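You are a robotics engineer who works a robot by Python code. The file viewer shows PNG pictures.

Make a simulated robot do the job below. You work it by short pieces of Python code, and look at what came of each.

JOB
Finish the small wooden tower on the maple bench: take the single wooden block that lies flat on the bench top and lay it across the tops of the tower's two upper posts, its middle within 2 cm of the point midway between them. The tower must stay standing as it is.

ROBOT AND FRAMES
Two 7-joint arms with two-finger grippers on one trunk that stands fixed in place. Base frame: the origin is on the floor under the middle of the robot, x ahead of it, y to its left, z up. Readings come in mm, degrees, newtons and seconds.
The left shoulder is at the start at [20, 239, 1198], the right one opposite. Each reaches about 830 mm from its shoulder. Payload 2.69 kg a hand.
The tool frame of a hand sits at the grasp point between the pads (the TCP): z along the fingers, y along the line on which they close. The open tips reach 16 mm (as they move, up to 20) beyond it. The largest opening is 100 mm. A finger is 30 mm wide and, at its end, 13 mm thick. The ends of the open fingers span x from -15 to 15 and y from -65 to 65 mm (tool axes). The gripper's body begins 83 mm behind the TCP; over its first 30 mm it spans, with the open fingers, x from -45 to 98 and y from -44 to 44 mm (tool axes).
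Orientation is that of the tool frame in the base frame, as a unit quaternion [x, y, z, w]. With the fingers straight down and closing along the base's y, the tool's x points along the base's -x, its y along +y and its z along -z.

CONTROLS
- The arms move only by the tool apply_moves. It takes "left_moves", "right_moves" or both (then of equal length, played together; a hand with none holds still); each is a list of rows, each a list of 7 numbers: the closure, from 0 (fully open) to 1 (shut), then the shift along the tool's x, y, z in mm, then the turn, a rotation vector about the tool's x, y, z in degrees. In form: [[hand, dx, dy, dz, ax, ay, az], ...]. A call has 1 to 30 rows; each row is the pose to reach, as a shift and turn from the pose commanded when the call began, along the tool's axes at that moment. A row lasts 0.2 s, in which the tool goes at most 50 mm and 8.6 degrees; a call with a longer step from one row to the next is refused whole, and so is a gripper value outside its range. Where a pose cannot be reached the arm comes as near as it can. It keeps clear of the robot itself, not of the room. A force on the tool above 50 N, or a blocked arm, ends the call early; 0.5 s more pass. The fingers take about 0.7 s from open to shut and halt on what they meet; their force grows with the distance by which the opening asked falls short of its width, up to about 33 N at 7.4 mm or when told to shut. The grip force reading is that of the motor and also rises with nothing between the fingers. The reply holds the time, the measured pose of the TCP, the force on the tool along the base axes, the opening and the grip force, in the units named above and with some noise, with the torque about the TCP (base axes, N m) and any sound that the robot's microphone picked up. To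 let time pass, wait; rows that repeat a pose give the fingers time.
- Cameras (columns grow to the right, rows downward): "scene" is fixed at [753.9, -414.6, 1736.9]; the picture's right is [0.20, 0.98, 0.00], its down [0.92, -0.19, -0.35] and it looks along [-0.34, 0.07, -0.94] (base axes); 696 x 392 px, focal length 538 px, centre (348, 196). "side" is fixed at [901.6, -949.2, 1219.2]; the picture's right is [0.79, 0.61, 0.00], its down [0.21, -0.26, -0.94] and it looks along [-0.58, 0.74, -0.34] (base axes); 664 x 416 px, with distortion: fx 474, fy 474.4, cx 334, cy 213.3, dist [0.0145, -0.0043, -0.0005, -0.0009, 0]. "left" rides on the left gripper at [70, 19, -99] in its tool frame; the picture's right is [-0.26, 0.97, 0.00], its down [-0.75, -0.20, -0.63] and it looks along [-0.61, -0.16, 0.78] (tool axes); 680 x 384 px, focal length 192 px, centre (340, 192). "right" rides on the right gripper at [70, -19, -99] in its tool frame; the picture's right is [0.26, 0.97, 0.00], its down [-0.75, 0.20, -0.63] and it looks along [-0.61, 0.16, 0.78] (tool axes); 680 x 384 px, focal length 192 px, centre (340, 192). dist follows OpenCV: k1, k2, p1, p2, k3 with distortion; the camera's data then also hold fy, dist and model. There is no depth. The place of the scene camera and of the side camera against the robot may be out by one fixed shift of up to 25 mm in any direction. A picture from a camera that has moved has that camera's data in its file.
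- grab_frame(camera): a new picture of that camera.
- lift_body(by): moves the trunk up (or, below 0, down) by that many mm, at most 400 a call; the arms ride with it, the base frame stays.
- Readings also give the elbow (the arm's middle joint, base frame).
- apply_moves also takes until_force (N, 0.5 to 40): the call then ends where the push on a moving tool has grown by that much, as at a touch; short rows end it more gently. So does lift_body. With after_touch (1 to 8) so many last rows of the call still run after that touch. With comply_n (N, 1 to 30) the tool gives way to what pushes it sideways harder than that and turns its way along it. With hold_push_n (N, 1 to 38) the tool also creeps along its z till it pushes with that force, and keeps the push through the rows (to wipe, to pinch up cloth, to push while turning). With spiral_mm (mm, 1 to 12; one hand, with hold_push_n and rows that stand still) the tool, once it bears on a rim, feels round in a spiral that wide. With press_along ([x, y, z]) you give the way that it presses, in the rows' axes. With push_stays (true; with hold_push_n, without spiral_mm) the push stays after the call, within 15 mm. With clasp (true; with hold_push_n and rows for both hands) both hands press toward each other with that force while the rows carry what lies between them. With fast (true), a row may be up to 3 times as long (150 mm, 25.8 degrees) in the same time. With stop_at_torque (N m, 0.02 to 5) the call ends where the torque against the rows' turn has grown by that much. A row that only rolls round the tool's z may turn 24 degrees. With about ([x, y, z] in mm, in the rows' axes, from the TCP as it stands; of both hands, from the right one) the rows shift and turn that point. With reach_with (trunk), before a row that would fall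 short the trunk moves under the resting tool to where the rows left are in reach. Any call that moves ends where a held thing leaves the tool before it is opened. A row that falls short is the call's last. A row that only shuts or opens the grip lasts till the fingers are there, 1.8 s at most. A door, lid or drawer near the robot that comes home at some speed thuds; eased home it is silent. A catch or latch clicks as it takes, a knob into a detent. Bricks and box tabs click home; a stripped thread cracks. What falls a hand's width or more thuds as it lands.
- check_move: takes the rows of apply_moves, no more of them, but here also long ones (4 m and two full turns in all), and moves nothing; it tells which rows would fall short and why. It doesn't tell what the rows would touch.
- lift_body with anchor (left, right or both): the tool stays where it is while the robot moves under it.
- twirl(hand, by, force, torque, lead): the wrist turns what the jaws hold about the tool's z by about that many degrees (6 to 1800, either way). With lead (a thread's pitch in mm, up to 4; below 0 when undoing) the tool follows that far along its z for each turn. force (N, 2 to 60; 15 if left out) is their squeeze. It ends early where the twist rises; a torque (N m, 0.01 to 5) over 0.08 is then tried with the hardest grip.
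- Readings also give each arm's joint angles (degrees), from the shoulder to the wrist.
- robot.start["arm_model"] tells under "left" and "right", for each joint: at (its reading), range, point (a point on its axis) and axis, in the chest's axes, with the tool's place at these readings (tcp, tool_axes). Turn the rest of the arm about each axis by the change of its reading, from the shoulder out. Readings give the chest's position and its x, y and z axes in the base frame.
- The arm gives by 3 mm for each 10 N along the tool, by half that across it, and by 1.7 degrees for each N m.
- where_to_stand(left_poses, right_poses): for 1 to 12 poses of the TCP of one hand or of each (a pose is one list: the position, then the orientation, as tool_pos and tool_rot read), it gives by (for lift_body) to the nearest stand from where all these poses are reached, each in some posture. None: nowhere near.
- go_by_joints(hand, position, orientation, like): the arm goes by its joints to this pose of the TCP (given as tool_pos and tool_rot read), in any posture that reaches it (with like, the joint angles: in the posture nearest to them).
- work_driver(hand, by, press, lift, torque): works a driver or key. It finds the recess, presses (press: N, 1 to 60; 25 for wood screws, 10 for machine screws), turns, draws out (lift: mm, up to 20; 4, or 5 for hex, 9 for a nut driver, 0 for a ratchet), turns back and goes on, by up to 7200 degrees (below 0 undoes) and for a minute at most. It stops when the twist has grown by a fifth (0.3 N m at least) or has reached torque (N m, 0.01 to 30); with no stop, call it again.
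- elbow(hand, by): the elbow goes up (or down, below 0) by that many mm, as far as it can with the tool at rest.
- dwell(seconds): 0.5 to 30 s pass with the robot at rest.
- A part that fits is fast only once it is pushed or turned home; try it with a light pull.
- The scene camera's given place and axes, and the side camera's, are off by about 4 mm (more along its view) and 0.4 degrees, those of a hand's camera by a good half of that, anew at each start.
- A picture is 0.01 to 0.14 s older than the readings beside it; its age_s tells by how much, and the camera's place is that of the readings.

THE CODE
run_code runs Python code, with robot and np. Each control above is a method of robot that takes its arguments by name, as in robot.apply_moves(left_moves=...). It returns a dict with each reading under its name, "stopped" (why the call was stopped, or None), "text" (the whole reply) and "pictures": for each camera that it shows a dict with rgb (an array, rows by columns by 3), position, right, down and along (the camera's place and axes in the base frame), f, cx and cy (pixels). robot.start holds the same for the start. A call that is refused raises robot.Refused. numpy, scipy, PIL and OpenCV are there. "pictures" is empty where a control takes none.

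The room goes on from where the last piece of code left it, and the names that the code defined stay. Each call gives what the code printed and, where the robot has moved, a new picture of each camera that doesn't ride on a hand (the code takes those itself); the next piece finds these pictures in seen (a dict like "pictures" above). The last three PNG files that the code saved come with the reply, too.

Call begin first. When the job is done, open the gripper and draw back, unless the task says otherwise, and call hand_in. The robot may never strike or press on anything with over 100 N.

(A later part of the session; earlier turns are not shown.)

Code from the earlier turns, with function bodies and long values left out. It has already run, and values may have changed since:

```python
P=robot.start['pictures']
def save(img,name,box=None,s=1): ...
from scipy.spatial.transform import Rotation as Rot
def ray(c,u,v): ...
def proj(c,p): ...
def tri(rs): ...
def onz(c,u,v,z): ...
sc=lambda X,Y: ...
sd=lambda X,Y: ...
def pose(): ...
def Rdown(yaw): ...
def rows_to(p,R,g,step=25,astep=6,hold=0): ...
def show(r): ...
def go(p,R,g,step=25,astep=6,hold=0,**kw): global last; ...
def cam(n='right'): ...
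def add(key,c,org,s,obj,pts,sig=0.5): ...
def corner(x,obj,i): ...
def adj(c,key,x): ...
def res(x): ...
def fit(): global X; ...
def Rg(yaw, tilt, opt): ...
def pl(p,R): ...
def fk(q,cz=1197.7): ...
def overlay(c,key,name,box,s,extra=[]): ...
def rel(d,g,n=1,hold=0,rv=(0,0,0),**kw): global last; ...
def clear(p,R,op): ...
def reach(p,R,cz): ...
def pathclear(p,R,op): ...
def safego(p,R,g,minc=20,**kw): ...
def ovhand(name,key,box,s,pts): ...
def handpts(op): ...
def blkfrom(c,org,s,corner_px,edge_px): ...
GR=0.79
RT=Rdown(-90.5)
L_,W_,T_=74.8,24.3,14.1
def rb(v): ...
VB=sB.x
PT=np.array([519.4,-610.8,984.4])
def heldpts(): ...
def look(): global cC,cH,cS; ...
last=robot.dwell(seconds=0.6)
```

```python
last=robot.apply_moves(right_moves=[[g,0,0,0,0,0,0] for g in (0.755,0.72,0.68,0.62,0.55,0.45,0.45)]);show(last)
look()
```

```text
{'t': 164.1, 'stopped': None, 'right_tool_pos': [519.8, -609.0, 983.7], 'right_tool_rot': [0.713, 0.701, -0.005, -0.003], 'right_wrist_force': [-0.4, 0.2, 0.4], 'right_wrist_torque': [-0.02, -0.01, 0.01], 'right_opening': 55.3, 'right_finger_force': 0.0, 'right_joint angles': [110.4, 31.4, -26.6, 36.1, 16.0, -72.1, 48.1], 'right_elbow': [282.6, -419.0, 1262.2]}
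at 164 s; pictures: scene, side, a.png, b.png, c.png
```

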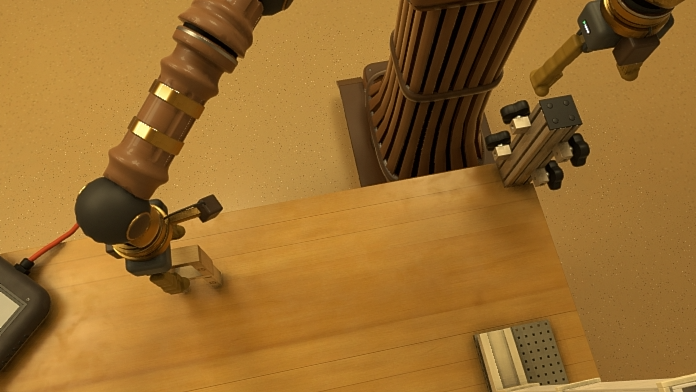

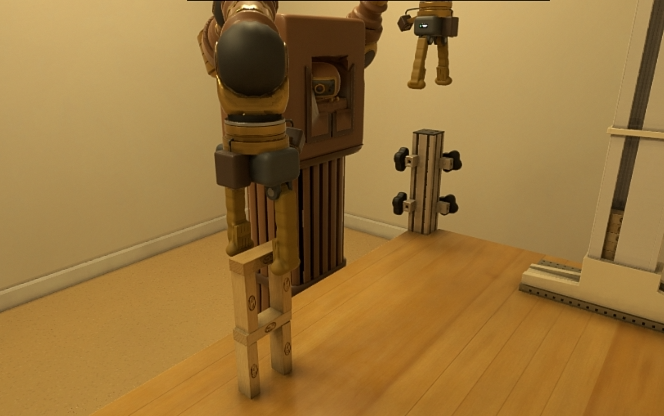

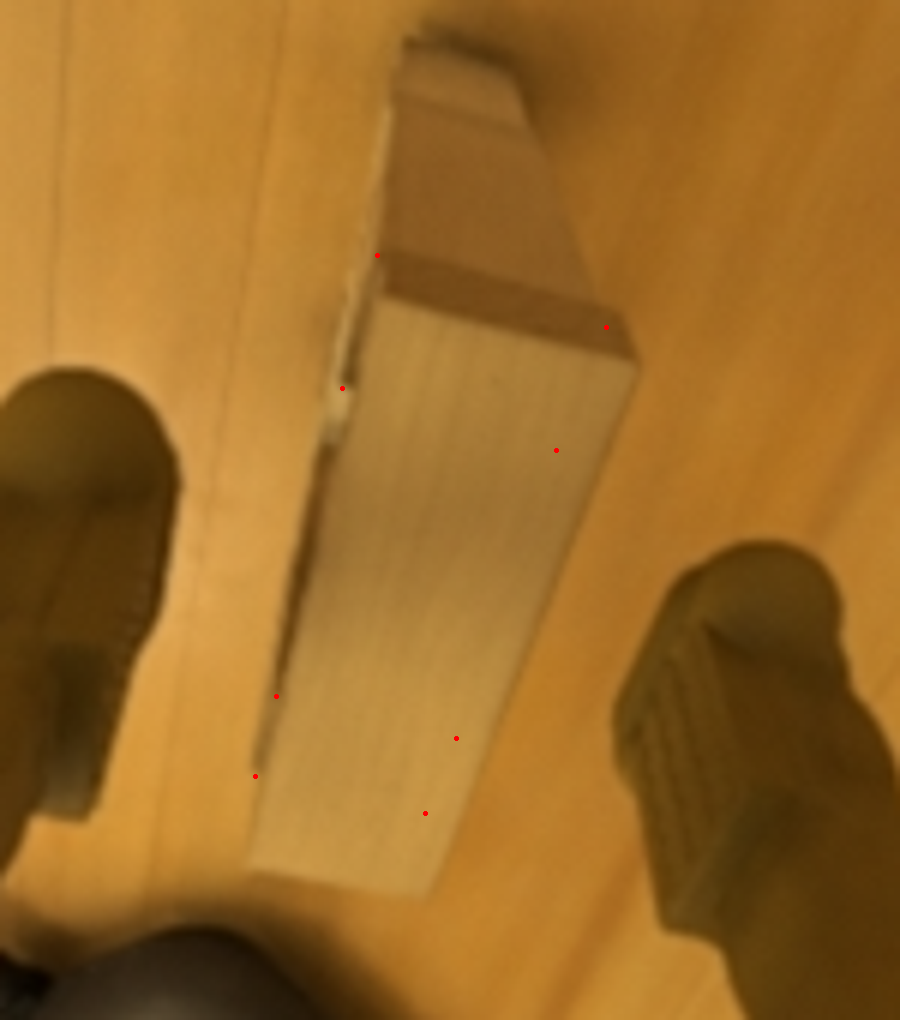

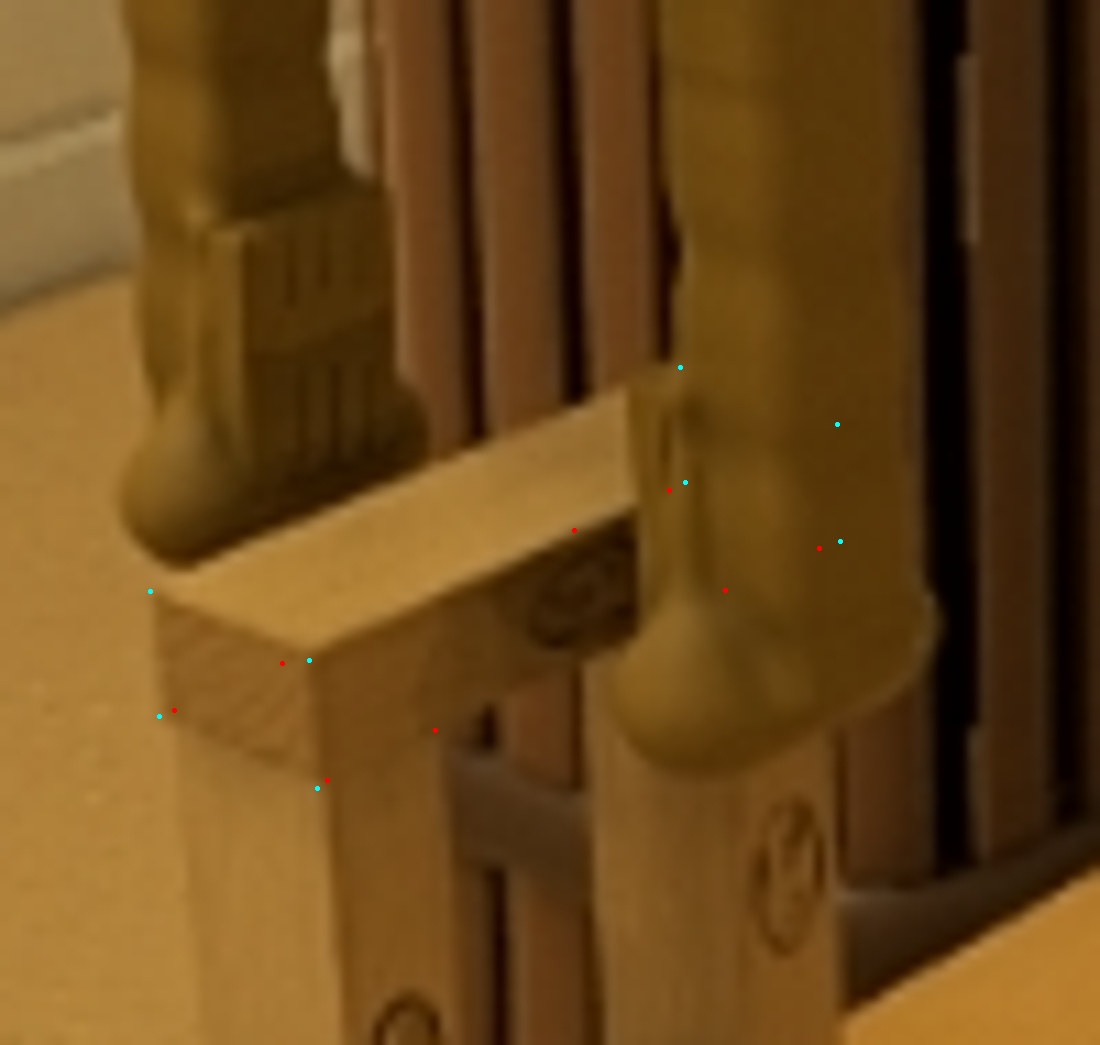

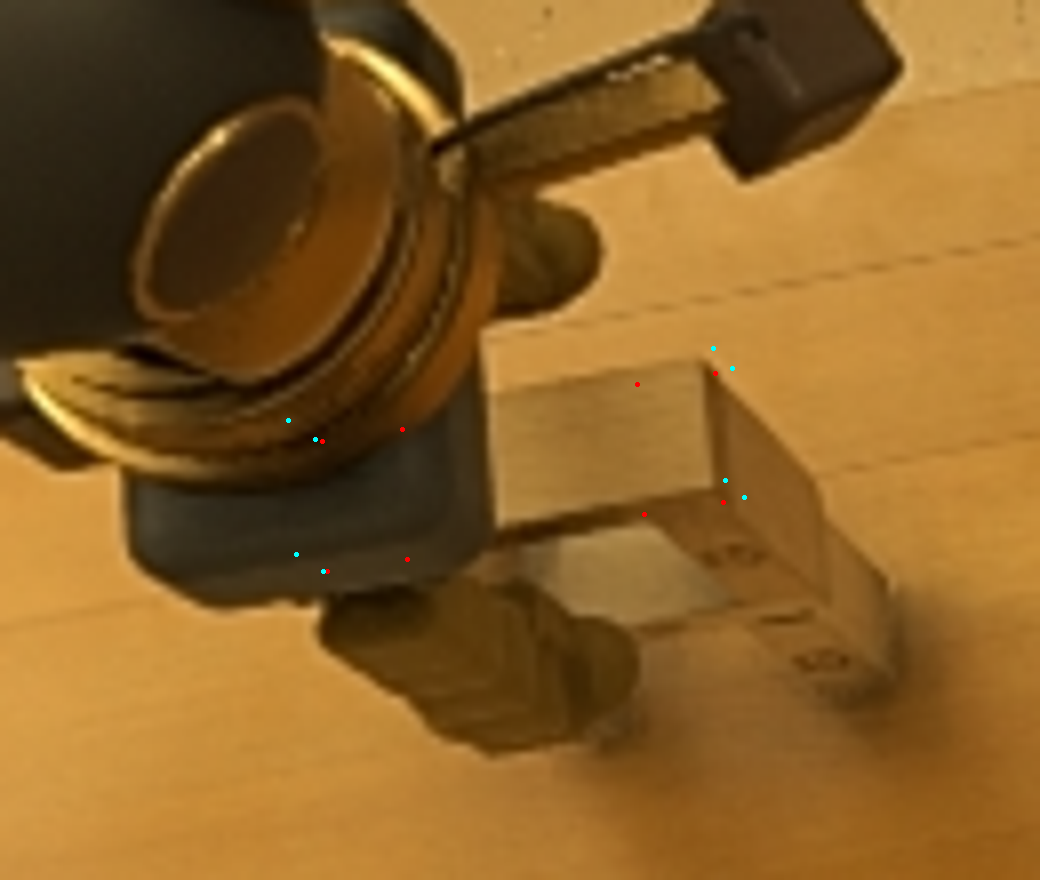

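```python
rel([0,0,0],0.0,1,1)
t=robot.check_move(right_moves=rows_to(pose()[0]+[0,8,55],RT,0))['text'];print(t);assert 'every row' in t
rel([0,8,55],0.0,11,0)
t=robot.check_move(right_moves=rows_to([440,-420,1130],RT,0))['text'];print(t);assert 'every row' in t
go([440,-420,1130],RT,0,step=15,hold=1)
last=robot.dwell(seconds=5);print(last['text'][-200:])
F={k:robot.grab_frame(camera=k)['pictures'][k] for k in ('scene','side')}
save(np.hstack([P['side']['rgb'][235:411,215:315],F['side']['rgb'][235:411,215:315]]),'a.png',None,6)
overlay(F['scene'],'scene','b.png',(135,230,235,305),10)
```

```text
{'t': 165.1, 'stopped': None, 'right_tool_pos': [519.8, -609.1, 984.2], 'right_tool_rot': [0.712, 0.702, -0.003, -0.003], 'right_wrist_force': [0.5, -0.1, 0.6], 'right_wrist_torque': [-0.03, 0.03, 0.04], 'right_opening': 99.6, 'right_finger_force': 0.1, 'right_joint angles': [110.3, 31.5, -26.5, 35.8, 16.0, -72.4, 48.1], 'right_elbow': [279.8, -417.0, 1259.6]}
every row is in reach
{'t': 167.8, 'stopped': None, 'right_tool_pos': [519.8, -602.1, 1039.6], 'right_tool_rot': [0.712, 0.702, -0.003, -0.002], 'right_wrist_force': [0.4, 0.5, 0.3], 'right_wrist_torque': [-0.01, 0.02, -0.01], 'right_opening': 99.6, 'right_finger_force': 0.1, 'right_joint angles': [117.3, 29.7, -28.8, 37.8, 14.0, -76.3, 49.0], 'right_elbow': [272.4, -411.1, 1295.5]}
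every row is in reach
{'t': 171.8, 'stopped': None, 'right_tool_pos': [439.0, -418.4, 1127.7], 'right_tool_rot': [0.709, 0.705, -0.001, 0.004], 'right_wrist_force': [0.4, -0.3, 0.0], 'right_wrist_torque': [-0.01, -0.01, 0.02], 'right_opening': 99.6, 'right_finger_force': 0.0, 'right_joint angles': [152.6, 1.8, -30.8, 96.5, 14.5, -58.3, 54.3], 'right_elbow': [191.0, -262.7, 1464.5]}
ht_elbow: [190.1, -264.4, 1465.2]
trunk travel left (down, up): [-419.0, 271.0]
chest position: [19.8, -0.6, 1190.5]
chest axes: [[0.9999, 0.0, -0.0173], [0.0, 1.0, 0.0001], [0.0173, -0.0001, 0.9999]]
at 177 s; pictures: scene, side, a.png, b.png
```

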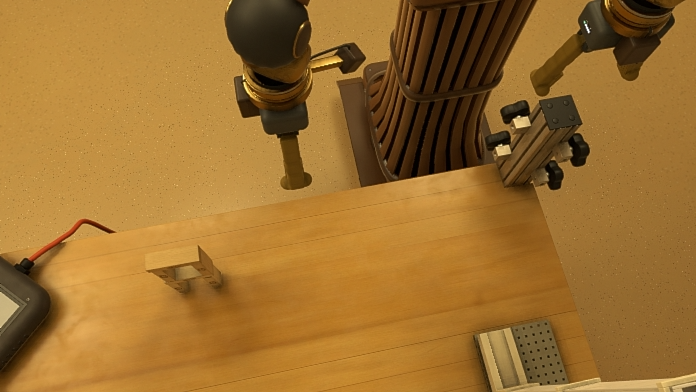

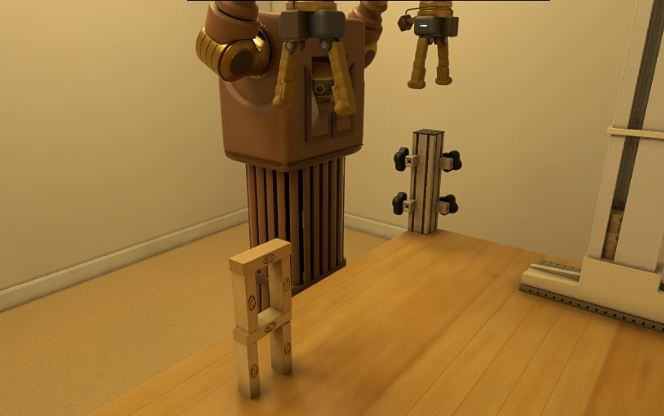

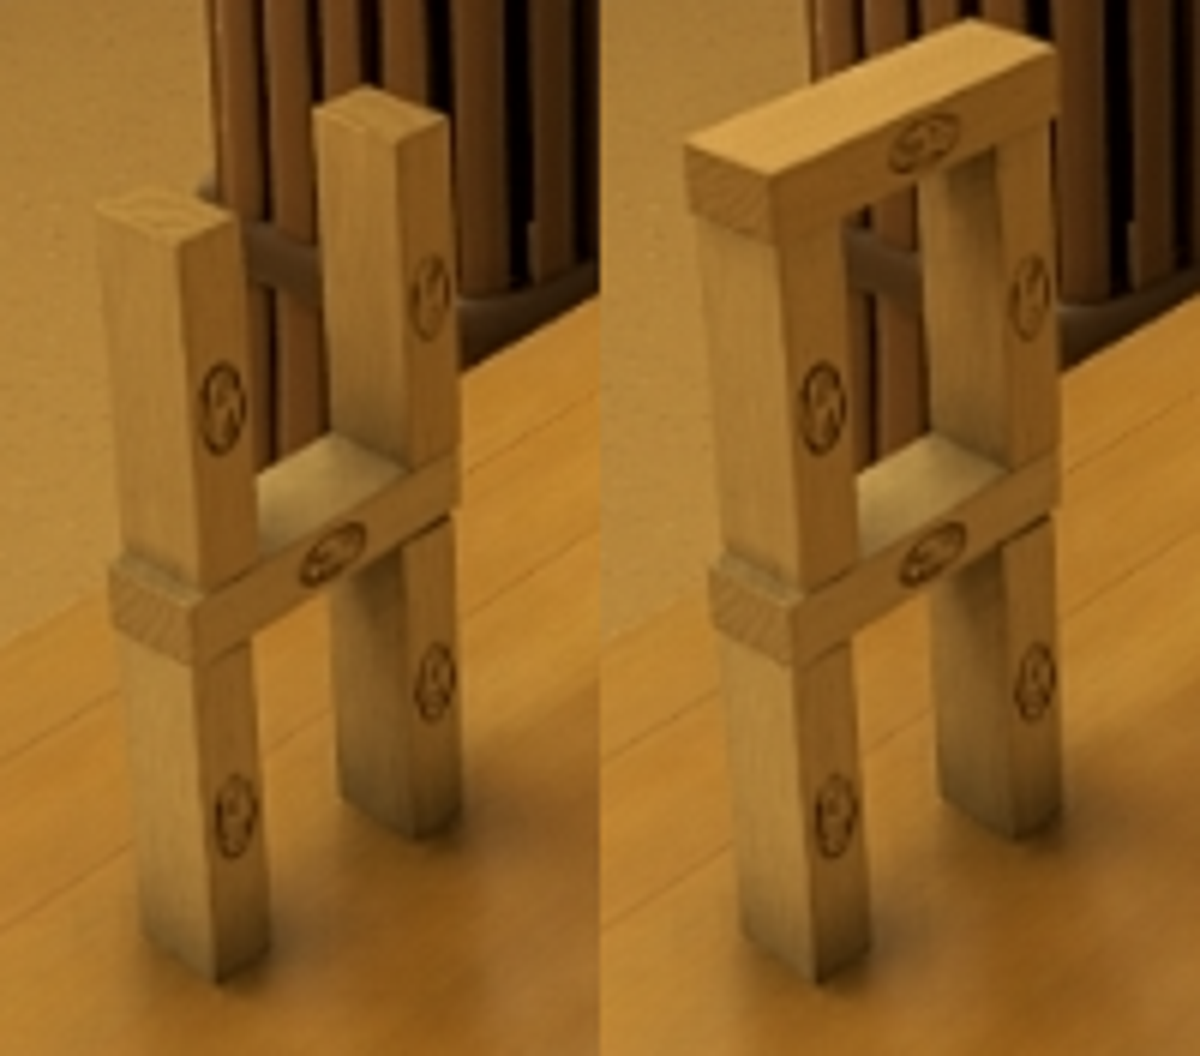

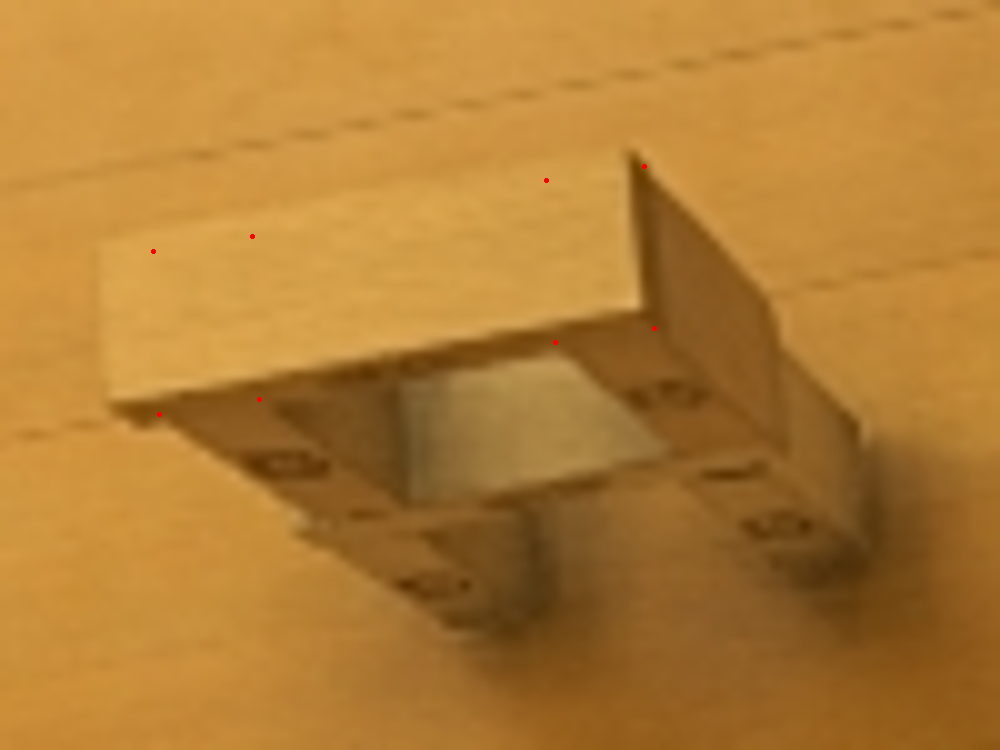

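```python
a=adj(F['scene'],'scene',X);b=adj(F['side'],'side',X)
ps=[tri([ray(a,135+s[0]/10,230+s[1]/10),ray(b,215+(t[0]-600)/6,235+t[1]/6)])[0] for s,t in zip([(100,243),(628,150),(642,308),(108,402)],[(685,141),(968,18),(1056,47),(771,177)])]
m=np.mean(ps,0);mid=(X[8:10]+X[11:13])/2
print(np.round(ps,1),m.round(1),mid.round(1),np.linalg.norm(m[:2]-mid).round(1))
```

```text
[[ 507.3 -649.5  979.1]
 [ 507.9 -575.6  979.2]
 [ 531.7 -575.6  979.2]
 [ 530.6 -649.8  978.9]] [ 519.4 -612.6  979.1] [ 517.8 -612.2] 1.6
at 177 s; pictures: none, as the robot has not moved
```

Request:
hand_in()

```text
Handed in.
```

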